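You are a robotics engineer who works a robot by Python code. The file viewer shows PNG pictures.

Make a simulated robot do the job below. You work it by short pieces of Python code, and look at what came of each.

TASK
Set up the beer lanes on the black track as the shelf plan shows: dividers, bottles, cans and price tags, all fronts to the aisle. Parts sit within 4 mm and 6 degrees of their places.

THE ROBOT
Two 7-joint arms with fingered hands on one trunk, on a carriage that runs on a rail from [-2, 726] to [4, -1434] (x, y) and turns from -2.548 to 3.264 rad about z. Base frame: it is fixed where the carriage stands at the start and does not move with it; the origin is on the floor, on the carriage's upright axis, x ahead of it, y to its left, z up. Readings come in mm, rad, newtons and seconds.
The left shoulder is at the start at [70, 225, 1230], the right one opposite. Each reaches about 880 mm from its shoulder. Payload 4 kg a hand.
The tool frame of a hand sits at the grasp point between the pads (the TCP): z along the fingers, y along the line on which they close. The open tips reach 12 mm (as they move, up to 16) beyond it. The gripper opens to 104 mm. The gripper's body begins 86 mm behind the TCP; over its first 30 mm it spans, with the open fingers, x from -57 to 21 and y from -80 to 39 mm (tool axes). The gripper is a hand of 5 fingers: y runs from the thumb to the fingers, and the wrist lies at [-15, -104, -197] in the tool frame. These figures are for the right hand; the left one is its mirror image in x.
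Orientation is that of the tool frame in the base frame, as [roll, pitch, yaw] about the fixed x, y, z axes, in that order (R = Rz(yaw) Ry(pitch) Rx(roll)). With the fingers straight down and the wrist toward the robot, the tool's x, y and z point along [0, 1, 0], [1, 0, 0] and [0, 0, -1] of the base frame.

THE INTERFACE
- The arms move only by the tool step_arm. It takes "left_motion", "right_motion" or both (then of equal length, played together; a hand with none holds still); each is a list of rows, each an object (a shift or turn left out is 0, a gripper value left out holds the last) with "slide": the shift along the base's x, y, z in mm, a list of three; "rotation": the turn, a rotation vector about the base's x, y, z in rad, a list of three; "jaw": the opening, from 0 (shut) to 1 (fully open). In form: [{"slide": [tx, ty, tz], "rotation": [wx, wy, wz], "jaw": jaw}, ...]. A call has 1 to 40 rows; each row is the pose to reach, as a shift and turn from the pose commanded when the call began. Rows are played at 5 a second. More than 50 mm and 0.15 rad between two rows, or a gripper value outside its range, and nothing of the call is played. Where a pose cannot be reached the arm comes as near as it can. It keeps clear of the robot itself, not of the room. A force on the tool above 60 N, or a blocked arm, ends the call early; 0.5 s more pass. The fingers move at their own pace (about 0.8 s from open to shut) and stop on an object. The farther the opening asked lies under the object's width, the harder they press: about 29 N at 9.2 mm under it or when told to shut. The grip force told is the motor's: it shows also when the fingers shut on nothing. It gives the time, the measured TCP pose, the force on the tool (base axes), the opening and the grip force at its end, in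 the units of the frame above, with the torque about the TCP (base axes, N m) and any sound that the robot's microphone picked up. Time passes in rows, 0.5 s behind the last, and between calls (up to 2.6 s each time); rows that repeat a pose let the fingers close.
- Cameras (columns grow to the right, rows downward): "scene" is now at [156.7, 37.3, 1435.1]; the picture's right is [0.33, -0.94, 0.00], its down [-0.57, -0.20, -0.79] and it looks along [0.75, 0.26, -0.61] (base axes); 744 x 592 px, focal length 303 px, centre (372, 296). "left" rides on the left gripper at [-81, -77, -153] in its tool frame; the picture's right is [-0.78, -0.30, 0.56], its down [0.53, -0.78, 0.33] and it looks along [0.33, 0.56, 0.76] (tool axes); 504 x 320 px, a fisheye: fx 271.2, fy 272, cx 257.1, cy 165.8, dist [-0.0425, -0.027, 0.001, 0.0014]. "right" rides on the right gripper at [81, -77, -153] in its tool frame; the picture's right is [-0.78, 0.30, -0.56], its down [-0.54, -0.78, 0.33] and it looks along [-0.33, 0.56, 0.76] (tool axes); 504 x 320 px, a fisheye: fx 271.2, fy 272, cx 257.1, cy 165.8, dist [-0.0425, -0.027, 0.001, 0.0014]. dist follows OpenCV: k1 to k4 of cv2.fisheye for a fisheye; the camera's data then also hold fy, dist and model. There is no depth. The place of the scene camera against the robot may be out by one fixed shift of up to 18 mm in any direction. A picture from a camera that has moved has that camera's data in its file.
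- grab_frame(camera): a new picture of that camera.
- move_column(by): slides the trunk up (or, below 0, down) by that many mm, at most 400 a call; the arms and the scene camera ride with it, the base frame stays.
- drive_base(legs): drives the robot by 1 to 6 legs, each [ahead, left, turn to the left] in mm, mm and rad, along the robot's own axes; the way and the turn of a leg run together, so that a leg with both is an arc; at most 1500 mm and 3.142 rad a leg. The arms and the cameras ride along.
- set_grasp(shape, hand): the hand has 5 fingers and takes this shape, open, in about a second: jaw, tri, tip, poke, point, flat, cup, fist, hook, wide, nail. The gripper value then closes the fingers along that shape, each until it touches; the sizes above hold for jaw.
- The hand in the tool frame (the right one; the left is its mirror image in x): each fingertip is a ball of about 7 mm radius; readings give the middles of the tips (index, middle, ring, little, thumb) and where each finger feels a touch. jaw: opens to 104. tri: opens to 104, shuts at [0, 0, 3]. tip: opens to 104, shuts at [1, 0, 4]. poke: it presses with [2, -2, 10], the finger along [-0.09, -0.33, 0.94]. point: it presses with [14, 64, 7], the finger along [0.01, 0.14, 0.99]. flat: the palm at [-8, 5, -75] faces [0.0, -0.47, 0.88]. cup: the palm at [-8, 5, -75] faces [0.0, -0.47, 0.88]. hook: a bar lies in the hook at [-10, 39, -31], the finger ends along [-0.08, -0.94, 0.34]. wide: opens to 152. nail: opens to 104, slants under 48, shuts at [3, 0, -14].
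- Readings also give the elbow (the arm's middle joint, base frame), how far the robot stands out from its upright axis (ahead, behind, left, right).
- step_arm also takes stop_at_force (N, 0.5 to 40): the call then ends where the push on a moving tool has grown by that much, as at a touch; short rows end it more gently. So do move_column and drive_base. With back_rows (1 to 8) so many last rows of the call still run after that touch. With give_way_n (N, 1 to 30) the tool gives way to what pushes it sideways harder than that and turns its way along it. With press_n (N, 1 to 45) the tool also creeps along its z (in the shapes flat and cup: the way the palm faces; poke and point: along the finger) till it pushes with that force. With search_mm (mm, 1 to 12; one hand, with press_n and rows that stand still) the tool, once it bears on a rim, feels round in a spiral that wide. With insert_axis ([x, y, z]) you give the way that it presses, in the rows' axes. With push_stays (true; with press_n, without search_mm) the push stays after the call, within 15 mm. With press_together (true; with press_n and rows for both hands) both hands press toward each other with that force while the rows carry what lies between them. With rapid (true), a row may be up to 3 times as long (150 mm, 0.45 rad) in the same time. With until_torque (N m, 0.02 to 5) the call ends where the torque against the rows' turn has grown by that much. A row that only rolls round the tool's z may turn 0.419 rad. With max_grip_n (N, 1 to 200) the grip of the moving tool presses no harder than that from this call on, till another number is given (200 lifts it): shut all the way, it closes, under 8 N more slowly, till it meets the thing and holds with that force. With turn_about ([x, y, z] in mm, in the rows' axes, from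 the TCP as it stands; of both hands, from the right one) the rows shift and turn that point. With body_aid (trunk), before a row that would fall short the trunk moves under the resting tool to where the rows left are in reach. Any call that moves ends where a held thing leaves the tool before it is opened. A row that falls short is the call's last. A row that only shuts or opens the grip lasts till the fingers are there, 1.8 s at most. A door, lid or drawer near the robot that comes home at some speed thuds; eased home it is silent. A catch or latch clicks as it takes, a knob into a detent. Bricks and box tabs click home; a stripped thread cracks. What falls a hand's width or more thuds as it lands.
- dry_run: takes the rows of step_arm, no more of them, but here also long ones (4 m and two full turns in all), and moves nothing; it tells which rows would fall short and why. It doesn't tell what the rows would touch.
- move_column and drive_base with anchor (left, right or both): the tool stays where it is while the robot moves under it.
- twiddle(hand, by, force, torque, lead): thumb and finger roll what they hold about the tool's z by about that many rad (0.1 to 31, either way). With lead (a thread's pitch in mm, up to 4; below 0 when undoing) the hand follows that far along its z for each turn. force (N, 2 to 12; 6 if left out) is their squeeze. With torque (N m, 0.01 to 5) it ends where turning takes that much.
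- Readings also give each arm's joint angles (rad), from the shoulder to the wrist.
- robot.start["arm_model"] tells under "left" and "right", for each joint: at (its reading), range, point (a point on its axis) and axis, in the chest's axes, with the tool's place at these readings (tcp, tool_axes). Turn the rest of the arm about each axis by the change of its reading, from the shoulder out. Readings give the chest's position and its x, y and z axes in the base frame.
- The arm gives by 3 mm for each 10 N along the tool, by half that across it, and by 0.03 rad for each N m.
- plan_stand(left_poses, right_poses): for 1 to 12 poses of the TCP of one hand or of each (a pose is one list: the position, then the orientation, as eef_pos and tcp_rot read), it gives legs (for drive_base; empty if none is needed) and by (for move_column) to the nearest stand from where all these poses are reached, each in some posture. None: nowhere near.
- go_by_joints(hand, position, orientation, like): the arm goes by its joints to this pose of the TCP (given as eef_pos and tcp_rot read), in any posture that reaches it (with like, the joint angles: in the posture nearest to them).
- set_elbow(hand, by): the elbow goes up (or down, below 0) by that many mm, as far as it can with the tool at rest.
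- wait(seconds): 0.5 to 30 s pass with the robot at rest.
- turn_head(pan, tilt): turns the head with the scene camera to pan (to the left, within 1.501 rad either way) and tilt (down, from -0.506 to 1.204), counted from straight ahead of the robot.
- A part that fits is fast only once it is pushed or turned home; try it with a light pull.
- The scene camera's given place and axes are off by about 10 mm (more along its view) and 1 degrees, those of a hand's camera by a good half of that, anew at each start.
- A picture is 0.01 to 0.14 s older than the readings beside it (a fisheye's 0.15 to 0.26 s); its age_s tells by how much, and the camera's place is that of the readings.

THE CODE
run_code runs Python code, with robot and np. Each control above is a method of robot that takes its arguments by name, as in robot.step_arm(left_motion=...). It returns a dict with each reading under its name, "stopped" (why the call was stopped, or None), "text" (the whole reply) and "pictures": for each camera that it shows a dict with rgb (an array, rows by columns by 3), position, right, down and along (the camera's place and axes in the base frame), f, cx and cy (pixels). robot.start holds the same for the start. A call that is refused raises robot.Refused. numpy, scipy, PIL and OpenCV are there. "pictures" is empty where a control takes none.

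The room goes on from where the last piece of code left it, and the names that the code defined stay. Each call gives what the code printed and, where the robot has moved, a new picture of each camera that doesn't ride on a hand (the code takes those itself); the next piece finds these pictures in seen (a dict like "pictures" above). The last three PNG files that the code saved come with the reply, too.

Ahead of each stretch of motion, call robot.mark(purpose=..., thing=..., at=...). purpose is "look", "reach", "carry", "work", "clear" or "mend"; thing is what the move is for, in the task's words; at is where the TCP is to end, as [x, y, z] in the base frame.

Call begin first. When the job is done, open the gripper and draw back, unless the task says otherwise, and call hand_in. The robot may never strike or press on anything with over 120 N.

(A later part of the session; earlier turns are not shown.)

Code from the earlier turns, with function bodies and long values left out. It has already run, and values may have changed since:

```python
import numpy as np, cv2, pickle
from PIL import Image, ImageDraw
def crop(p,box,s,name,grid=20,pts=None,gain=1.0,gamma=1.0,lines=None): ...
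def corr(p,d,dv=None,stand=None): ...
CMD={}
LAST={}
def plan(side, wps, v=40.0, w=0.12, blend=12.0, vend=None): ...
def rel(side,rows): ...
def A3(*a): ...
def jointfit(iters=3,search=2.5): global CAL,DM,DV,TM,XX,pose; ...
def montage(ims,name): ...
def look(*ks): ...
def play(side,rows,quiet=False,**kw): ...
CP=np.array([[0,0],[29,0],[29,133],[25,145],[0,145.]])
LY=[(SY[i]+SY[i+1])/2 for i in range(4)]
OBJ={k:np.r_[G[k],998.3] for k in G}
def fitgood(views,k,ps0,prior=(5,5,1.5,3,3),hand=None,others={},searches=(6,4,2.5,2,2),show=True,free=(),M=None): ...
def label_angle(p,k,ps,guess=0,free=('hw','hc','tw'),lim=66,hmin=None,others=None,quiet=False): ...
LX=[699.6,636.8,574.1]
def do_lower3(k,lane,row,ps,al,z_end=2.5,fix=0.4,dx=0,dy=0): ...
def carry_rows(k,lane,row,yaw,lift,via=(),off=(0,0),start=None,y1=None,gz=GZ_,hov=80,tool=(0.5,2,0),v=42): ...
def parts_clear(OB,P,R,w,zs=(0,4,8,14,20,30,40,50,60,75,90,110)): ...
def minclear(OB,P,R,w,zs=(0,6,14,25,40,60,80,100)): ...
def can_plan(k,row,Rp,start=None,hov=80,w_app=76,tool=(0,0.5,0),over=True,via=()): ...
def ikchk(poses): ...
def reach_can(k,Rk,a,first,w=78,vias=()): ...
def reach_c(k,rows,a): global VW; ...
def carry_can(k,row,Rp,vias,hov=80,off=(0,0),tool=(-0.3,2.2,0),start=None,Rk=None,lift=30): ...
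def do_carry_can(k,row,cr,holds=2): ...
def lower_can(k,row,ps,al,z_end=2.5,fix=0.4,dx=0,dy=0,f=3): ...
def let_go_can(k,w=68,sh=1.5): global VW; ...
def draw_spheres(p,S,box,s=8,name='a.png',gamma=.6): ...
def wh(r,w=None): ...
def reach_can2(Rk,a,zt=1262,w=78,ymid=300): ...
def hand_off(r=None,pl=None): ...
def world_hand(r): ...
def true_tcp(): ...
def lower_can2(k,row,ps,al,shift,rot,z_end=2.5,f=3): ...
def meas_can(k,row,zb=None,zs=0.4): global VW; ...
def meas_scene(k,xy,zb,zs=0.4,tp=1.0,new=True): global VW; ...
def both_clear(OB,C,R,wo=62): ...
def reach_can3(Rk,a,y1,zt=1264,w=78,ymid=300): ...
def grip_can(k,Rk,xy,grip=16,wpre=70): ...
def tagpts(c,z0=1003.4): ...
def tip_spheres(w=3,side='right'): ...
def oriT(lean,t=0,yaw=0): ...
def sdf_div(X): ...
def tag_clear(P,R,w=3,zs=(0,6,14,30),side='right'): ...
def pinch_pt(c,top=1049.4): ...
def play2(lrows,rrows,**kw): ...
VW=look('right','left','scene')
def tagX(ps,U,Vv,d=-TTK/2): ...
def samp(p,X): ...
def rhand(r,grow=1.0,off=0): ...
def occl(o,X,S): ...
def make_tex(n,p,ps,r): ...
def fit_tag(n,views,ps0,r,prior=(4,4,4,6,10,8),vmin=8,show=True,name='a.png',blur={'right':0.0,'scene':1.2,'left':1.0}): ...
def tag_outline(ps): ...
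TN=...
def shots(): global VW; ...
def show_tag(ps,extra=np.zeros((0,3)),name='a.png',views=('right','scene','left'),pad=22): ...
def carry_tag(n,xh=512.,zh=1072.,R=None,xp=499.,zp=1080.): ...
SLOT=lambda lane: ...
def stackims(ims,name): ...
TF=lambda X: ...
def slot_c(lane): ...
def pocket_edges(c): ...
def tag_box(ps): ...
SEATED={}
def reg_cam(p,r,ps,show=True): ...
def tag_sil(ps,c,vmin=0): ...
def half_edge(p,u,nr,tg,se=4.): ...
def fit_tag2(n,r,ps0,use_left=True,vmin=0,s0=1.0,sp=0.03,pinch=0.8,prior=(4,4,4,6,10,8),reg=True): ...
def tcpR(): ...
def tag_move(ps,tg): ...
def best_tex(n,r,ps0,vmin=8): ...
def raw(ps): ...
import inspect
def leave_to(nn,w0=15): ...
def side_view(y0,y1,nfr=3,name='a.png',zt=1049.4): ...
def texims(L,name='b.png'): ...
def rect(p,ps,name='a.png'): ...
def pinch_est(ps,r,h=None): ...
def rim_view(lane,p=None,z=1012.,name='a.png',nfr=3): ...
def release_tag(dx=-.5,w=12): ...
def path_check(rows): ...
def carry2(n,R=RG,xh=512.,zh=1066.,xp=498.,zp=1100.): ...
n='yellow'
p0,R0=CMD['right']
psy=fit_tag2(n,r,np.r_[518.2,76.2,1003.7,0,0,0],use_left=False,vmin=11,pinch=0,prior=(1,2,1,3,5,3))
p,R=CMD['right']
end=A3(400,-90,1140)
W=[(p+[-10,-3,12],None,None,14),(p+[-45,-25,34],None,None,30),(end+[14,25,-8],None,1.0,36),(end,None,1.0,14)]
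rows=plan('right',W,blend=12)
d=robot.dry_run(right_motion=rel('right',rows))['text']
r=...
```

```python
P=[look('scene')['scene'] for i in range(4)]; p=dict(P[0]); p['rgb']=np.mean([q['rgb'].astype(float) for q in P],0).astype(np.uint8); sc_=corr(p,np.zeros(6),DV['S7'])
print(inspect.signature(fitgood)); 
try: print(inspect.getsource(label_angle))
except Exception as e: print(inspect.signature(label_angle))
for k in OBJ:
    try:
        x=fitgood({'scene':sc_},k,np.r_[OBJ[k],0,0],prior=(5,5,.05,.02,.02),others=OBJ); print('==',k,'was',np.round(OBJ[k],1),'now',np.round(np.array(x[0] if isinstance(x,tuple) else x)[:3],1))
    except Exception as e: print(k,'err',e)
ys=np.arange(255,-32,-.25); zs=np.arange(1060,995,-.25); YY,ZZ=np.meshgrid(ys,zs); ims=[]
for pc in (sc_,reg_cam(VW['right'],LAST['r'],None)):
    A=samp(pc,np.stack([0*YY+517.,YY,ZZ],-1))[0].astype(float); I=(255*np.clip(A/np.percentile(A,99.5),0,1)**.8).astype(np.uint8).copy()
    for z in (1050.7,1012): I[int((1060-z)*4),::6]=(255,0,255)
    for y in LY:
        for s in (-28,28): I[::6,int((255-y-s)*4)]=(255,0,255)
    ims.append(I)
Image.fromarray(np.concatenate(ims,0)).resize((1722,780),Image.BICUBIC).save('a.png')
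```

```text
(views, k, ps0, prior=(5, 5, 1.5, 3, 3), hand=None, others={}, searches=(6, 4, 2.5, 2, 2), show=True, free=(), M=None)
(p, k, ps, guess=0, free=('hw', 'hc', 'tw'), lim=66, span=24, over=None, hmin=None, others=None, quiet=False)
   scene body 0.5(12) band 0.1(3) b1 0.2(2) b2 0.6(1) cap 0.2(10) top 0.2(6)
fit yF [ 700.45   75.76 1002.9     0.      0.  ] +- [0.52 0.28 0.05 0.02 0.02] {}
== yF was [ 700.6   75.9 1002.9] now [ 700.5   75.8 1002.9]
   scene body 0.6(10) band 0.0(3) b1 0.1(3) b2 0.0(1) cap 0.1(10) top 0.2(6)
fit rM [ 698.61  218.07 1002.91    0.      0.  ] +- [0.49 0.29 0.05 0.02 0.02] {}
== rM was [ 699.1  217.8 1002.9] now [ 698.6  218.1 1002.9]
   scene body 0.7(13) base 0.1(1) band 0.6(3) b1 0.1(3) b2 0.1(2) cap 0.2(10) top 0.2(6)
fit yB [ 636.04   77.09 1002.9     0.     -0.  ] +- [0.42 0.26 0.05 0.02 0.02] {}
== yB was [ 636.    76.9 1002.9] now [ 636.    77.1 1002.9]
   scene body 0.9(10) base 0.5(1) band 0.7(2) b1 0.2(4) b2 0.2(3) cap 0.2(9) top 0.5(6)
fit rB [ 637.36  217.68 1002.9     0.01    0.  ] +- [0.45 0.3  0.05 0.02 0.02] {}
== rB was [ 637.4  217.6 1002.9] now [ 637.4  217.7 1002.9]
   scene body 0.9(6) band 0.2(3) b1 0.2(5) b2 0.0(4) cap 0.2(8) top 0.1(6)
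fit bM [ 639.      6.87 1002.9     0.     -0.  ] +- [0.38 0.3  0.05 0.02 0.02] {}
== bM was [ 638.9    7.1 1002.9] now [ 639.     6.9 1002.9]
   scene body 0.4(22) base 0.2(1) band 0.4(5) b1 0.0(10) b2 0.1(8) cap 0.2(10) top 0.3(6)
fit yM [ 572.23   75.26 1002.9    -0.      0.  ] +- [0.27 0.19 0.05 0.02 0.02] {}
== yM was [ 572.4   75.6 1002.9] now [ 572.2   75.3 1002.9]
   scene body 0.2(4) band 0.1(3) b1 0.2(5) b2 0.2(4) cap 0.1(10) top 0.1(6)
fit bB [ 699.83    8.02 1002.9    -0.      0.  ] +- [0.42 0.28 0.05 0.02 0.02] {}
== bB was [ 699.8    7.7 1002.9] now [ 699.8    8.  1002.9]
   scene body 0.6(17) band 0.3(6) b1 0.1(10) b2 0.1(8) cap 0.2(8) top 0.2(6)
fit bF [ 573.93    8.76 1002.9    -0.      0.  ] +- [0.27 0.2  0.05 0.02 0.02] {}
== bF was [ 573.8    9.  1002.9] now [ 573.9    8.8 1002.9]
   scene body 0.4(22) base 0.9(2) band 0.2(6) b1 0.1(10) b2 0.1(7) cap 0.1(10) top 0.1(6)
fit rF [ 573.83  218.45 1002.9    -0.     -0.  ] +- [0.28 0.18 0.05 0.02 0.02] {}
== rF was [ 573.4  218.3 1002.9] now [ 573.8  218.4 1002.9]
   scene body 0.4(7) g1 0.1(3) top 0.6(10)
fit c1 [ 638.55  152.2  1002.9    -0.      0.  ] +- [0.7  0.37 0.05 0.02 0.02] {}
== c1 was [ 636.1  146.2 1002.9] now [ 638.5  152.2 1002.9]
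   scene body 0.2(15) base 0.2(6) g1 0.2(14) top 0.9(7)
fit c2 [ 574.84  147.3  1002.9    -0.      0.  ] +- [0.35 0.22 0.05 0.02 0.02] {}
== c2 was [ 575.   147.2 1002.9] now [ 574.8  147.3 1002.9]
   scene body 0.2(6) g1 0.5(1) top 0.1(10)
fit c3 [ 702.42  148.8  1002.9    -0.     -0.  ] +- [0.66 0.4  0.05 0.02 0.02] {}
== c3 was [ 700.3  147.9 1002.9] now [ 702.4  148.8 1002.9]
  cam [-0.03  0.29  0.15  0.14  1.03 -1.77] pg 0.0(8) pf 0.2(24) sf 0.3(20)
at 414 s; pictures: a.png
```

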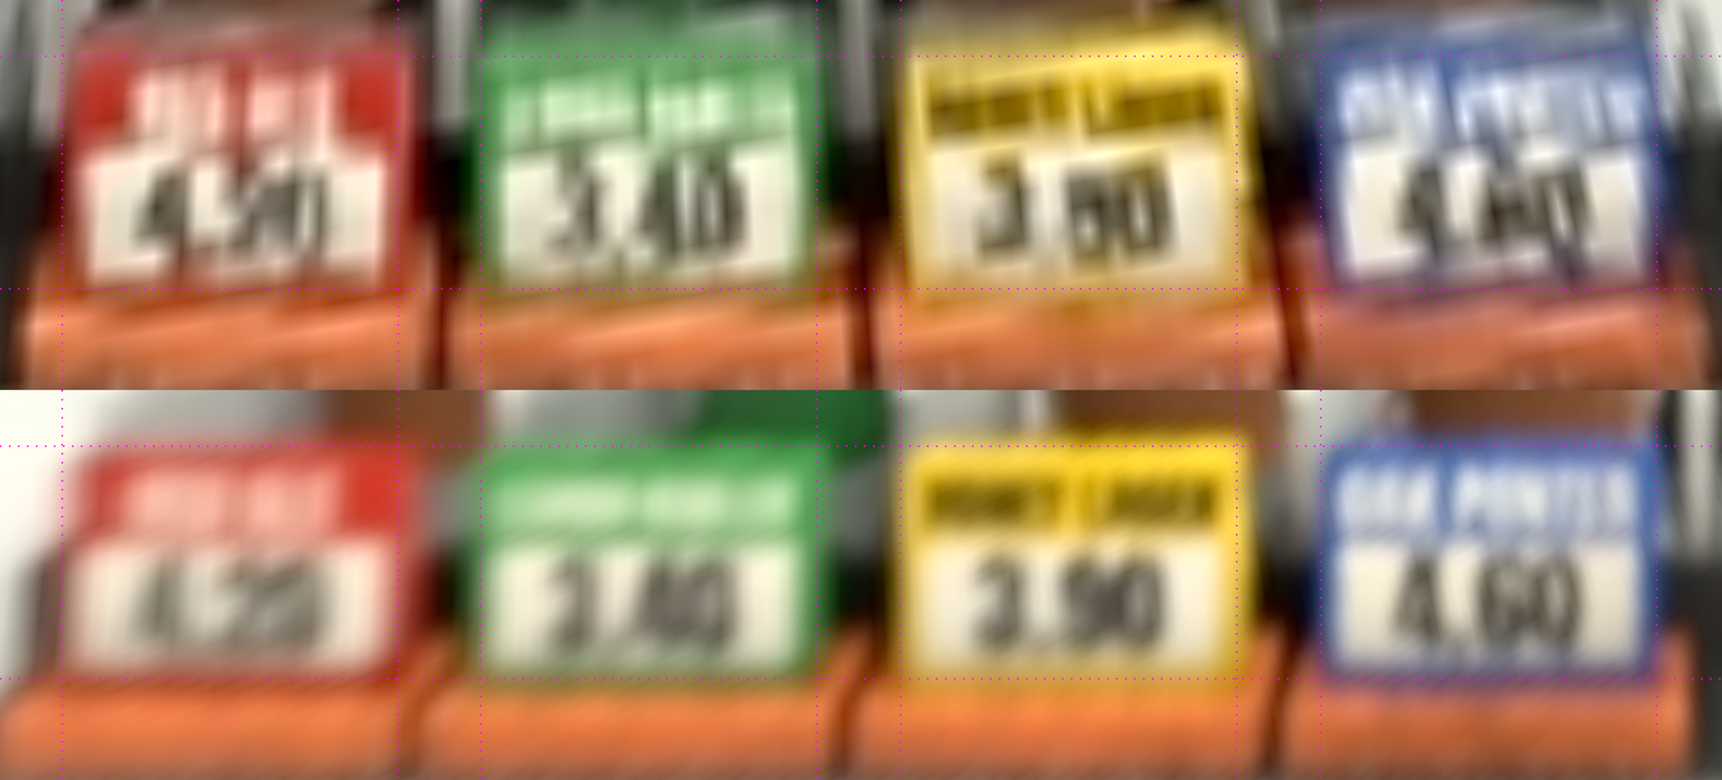

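```python
print(CP); 
th=np.linspace(0,2*np.pi,40,endpoint=False)
def ring(c,r,z): return np.c_[c[0]+r*np.cos(th),c[1]+r*np.sin(th),0*th+z]
CPa=np.array(CP); print(CPa.shape)
def avg(cam,k=6):
    P=[look(cam)[cam] for i in range(k)]; p=dict(P[0]); p['rgb']=np.mean([q['rgb'].astype(float) for q in P],0).astype(np.uint8); return p
sc_=corr(avg('scene'),np.zeros(6),DV['S7']); pl=reg_cam(avg('left'),LAST['r'],None); pr=reg_cam(avg('right'),LAST['r'],None)
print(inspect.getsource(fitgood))
```

```text
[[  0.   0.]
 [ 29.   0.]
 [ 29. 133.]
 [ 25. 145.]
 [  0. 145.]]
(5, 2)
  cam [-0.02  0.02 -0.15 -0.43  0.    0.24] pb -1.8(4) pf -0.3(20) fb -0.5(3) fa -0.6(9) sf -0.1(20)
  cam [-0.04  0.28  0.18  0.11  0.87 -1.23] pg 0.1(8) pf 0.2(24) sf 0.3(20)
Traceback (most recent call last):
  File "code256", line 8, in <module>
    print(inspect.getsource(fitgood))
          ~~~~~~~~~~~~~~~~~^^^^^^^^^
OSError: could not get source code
at 419 s; pictures: none, as the robot has not moved
```

```python
zt=1002.9+145
def cantop(p,z=zt,s=4):
    ys=np.arange(195,100,-1/s); xs=np.arange(745,535,-1/s); YY,XX=np.meshgrid(ys,xs); X=np.stack([XX,YY,0*XX+z],-1)
    A,u=samp(p,X); A=A.astype(float); I=(255*np.clip(A/np.percentile(A,99.7),0,1)**.9).astype(np.uint8).copy()
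    u=u.reshape(*XX.shape,2); bad=(u[...,0]<0)|(u[...,1]<0)|(u[...,0]>p['rgb'].shape[1])|(u[...,1]>p['rgb'].shape[0]); I[bad]=0
    for x in LX:
        for q in ring((x,LY[1]),25,z): cv2.circle(I,(int((195-q[1])*s),int((745-q[0])*s)),1,(255,0,255),-1)
    return Image.fromarray(I)
montage([cantop(sc_),cantop(pl),cantop(pr)],'a.png')
crop(sc_,(368,248,412,320),14,'b.png',grid=0,gamma=1.0)
```

```text
at 419 s; pictures: a.png, b.png
```

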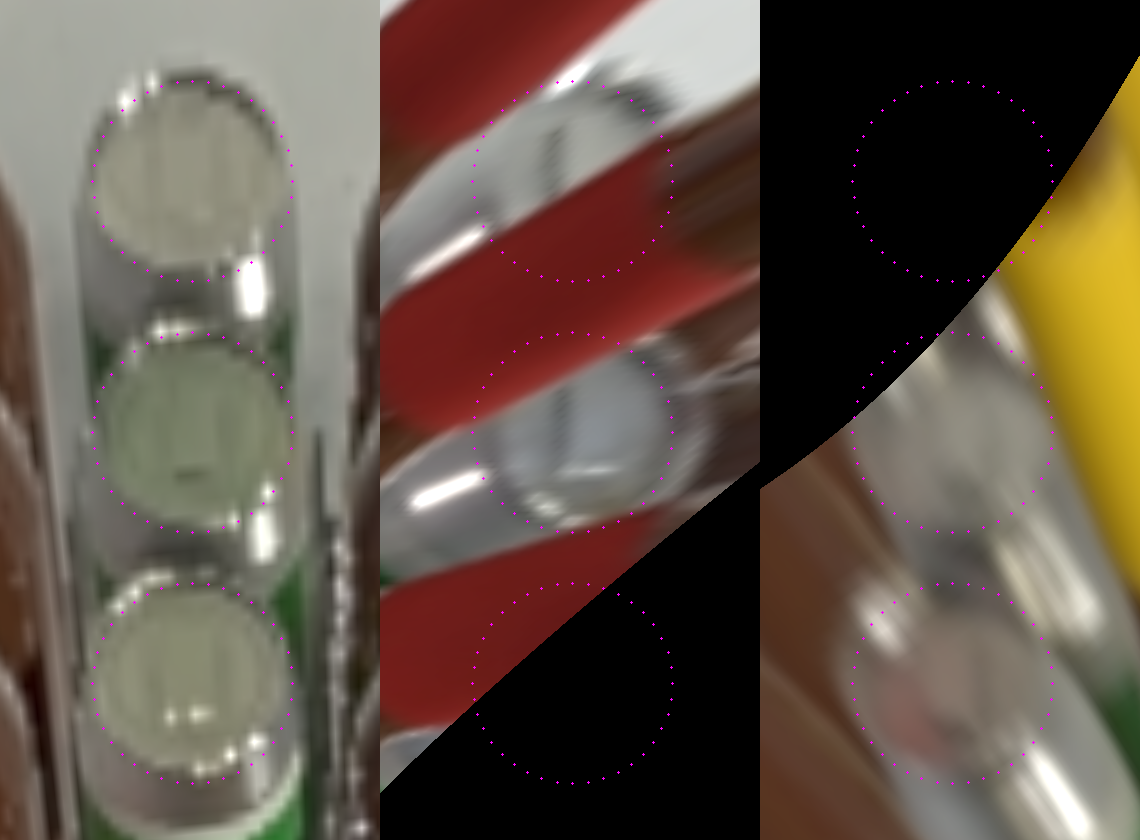

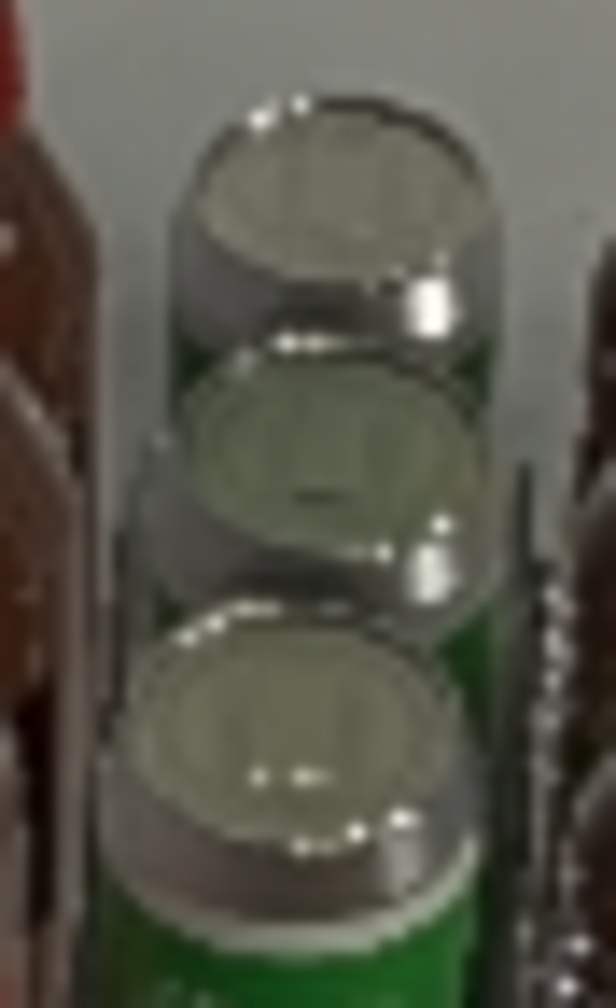

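```python
p,R=CMD['left']; end=A3(465,395,1165)
rows=plan('left',[(p+[-25,5,8],None,None,18),(end+[25,-3,-4],None,1.0,36),(end,None,1.0,14)],blend=10)
d=robot.dry_run(left_motion=rel('left',rows))['text']; print(p,len(rows),d[:300]); print(LAST['r']['left_elbow'] if 'left_elbow' in LAST['r'] else [k for k in LAST['r']])
```

```text
[ 615.  378. 1135.] 7 every row is in reach
left fingertips at the last pose, as now bent (base frame): [[467.0, 356.0, 1159.0], [485.0, 361.0, 1159.0], [488.0, 408.0, 1218.0], [498.0, 412.0, 1225.0], [455.0, 432.0, 1160.0]]
[327.7, 620.8, 1419.1]
at 421 s; pictures: scene
```

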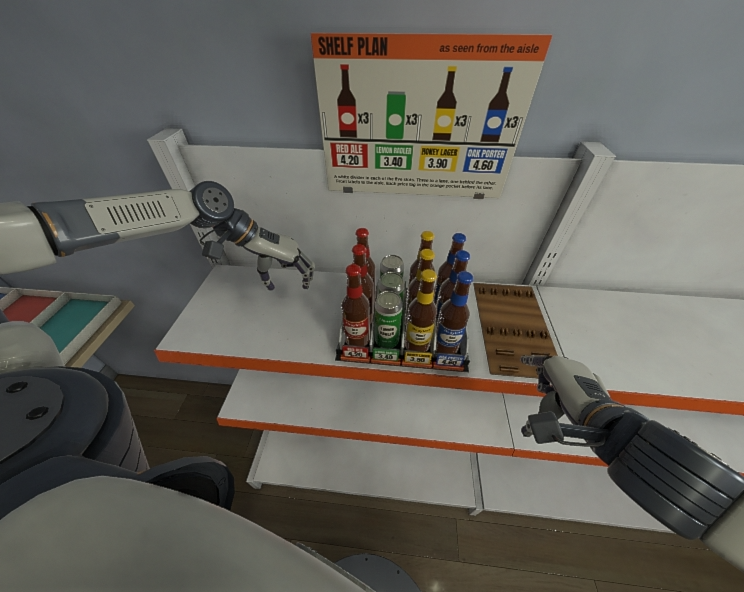

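```python
robot.mark(purpose='clear',thing='beer lanes',at=list(end)); r=play('left',rows)
sc_=corr(avg('scene',3),np.zeros(6),DV['S7'])
crop(sc_,(300,30,560,385),3,'a.png',grid=0,gamma=.85)
Image.fromarray(look('left')['left']['rgb']).resize((1260,800),Image.BICUBIC).save('b.png')
ys=np.arange(255,-32,-.25); zs=np.arange(1060,995,-.25); YY,ZZ=np.meshgrid(ys,zs); ims=[]
for pc in (sc_,reg_cam(avg('right',2),LAST['r'],None)):
    A=samp(pc,np.stack([0*YY+517.,YY,ZZ],-1))[0].astype(float); I=(255*np.clip(A/np.percentile(A,99.5),0,1)**.8).astype(np.uint8).copy()
    for z in (1050.7,1012): I[int((1060-z)*4),::6]=(255,0,255)
    ims.append(I)
Image.fromarray(np.concatenate(ims,0)).save('c.png')
```

```text
t 423.2 n 7 stop  pos [ 463.8  394.2 1164.1] err [-1.2 -0.8 -0.9] rerr [ 0.26 -0.17  0.41] F [0.9, 0.2, 0.6] T [0.02, -0.02, 0.03] w 102.3 gf 0.0
  cam [-0.04  0.28  0.18  0.12  0.92 -1.32] pg 0.0(8) pf 0.2(24) sf 0.3(20)
at 425 s; pictures: scene, a.png, b.png, c.png
```

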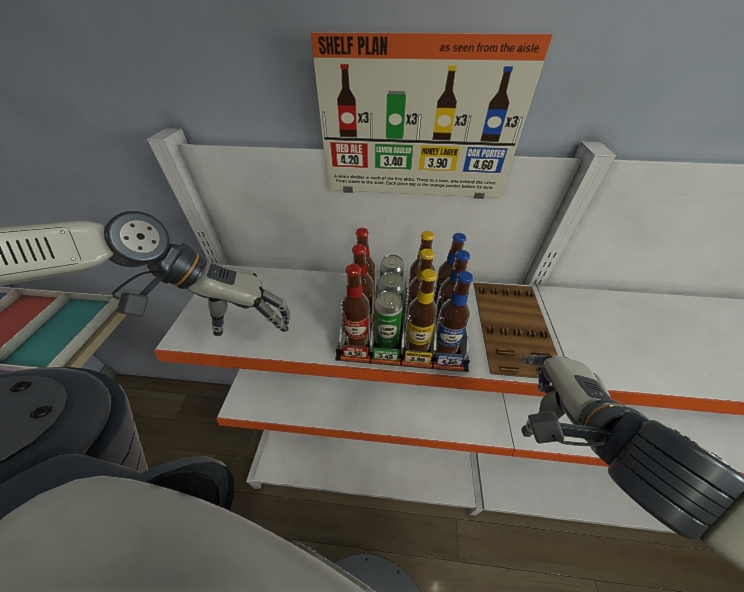

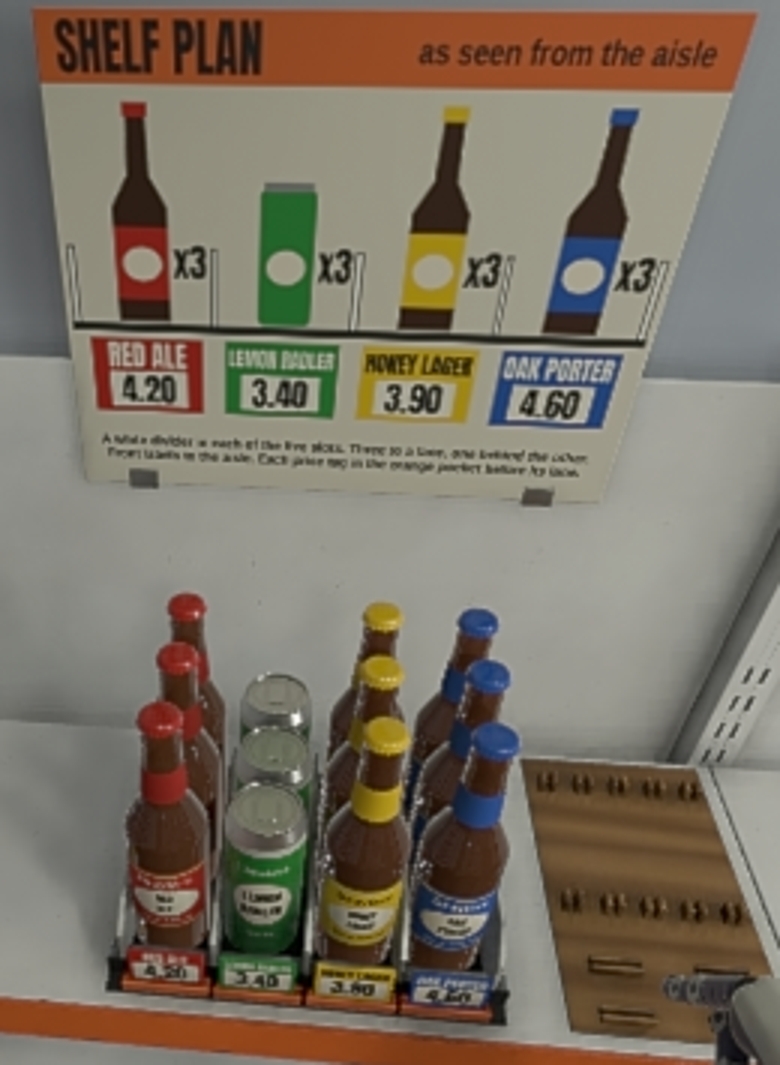

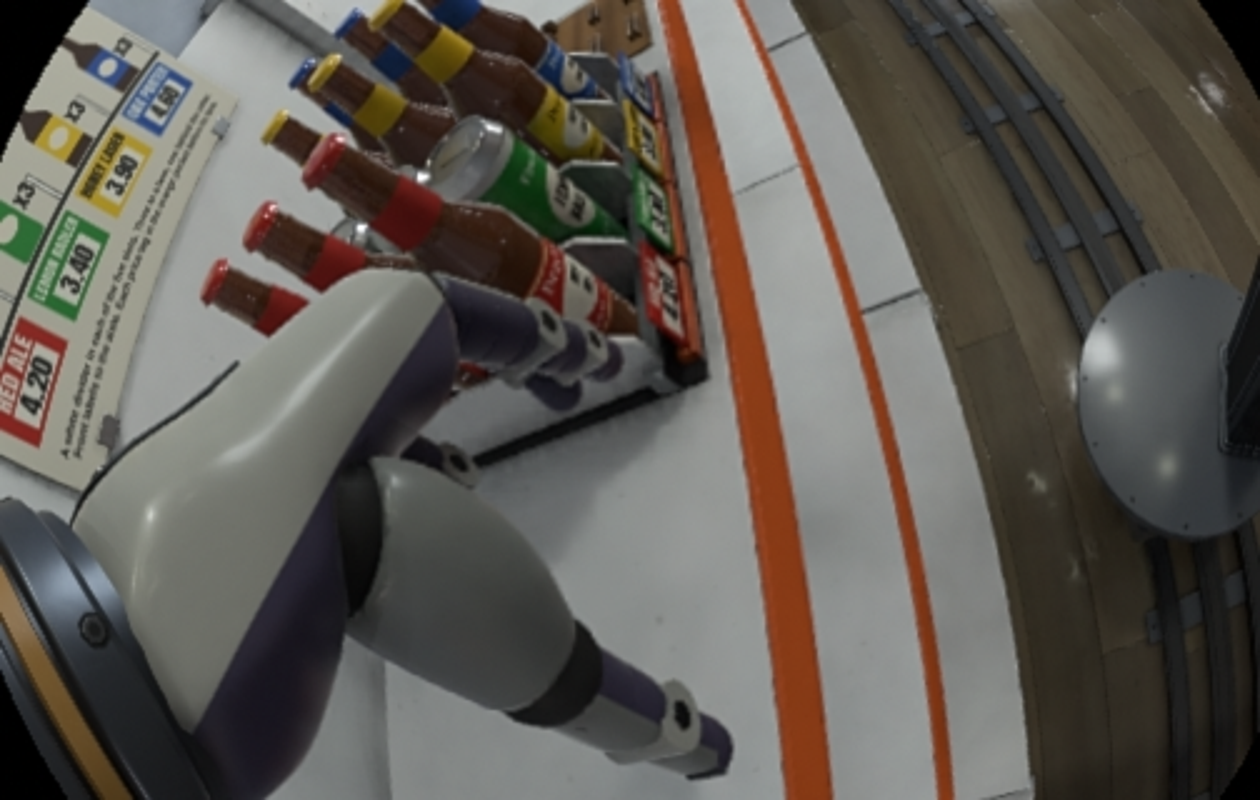

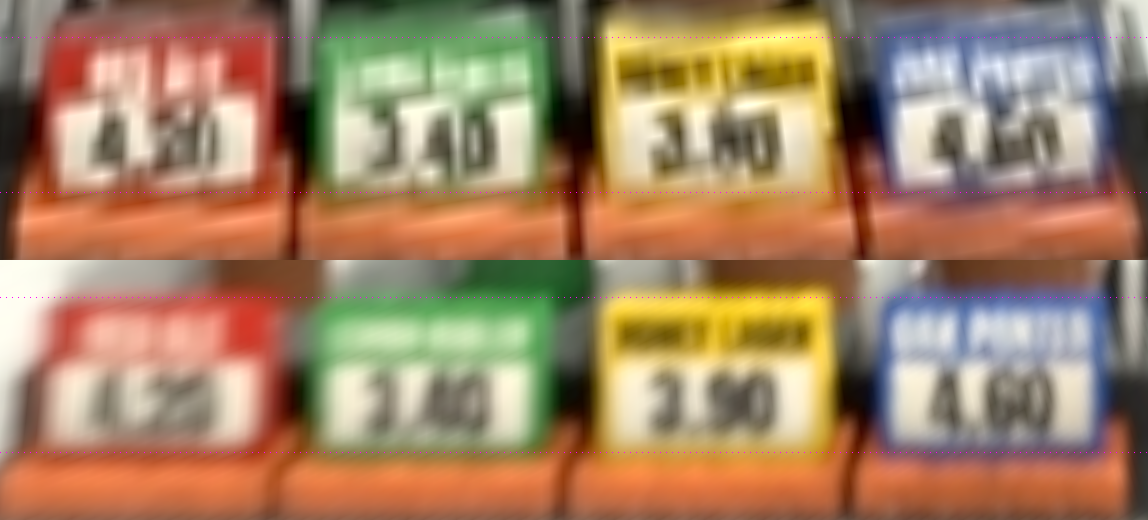

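Request:
hand_in()

```text
Handed in.
```

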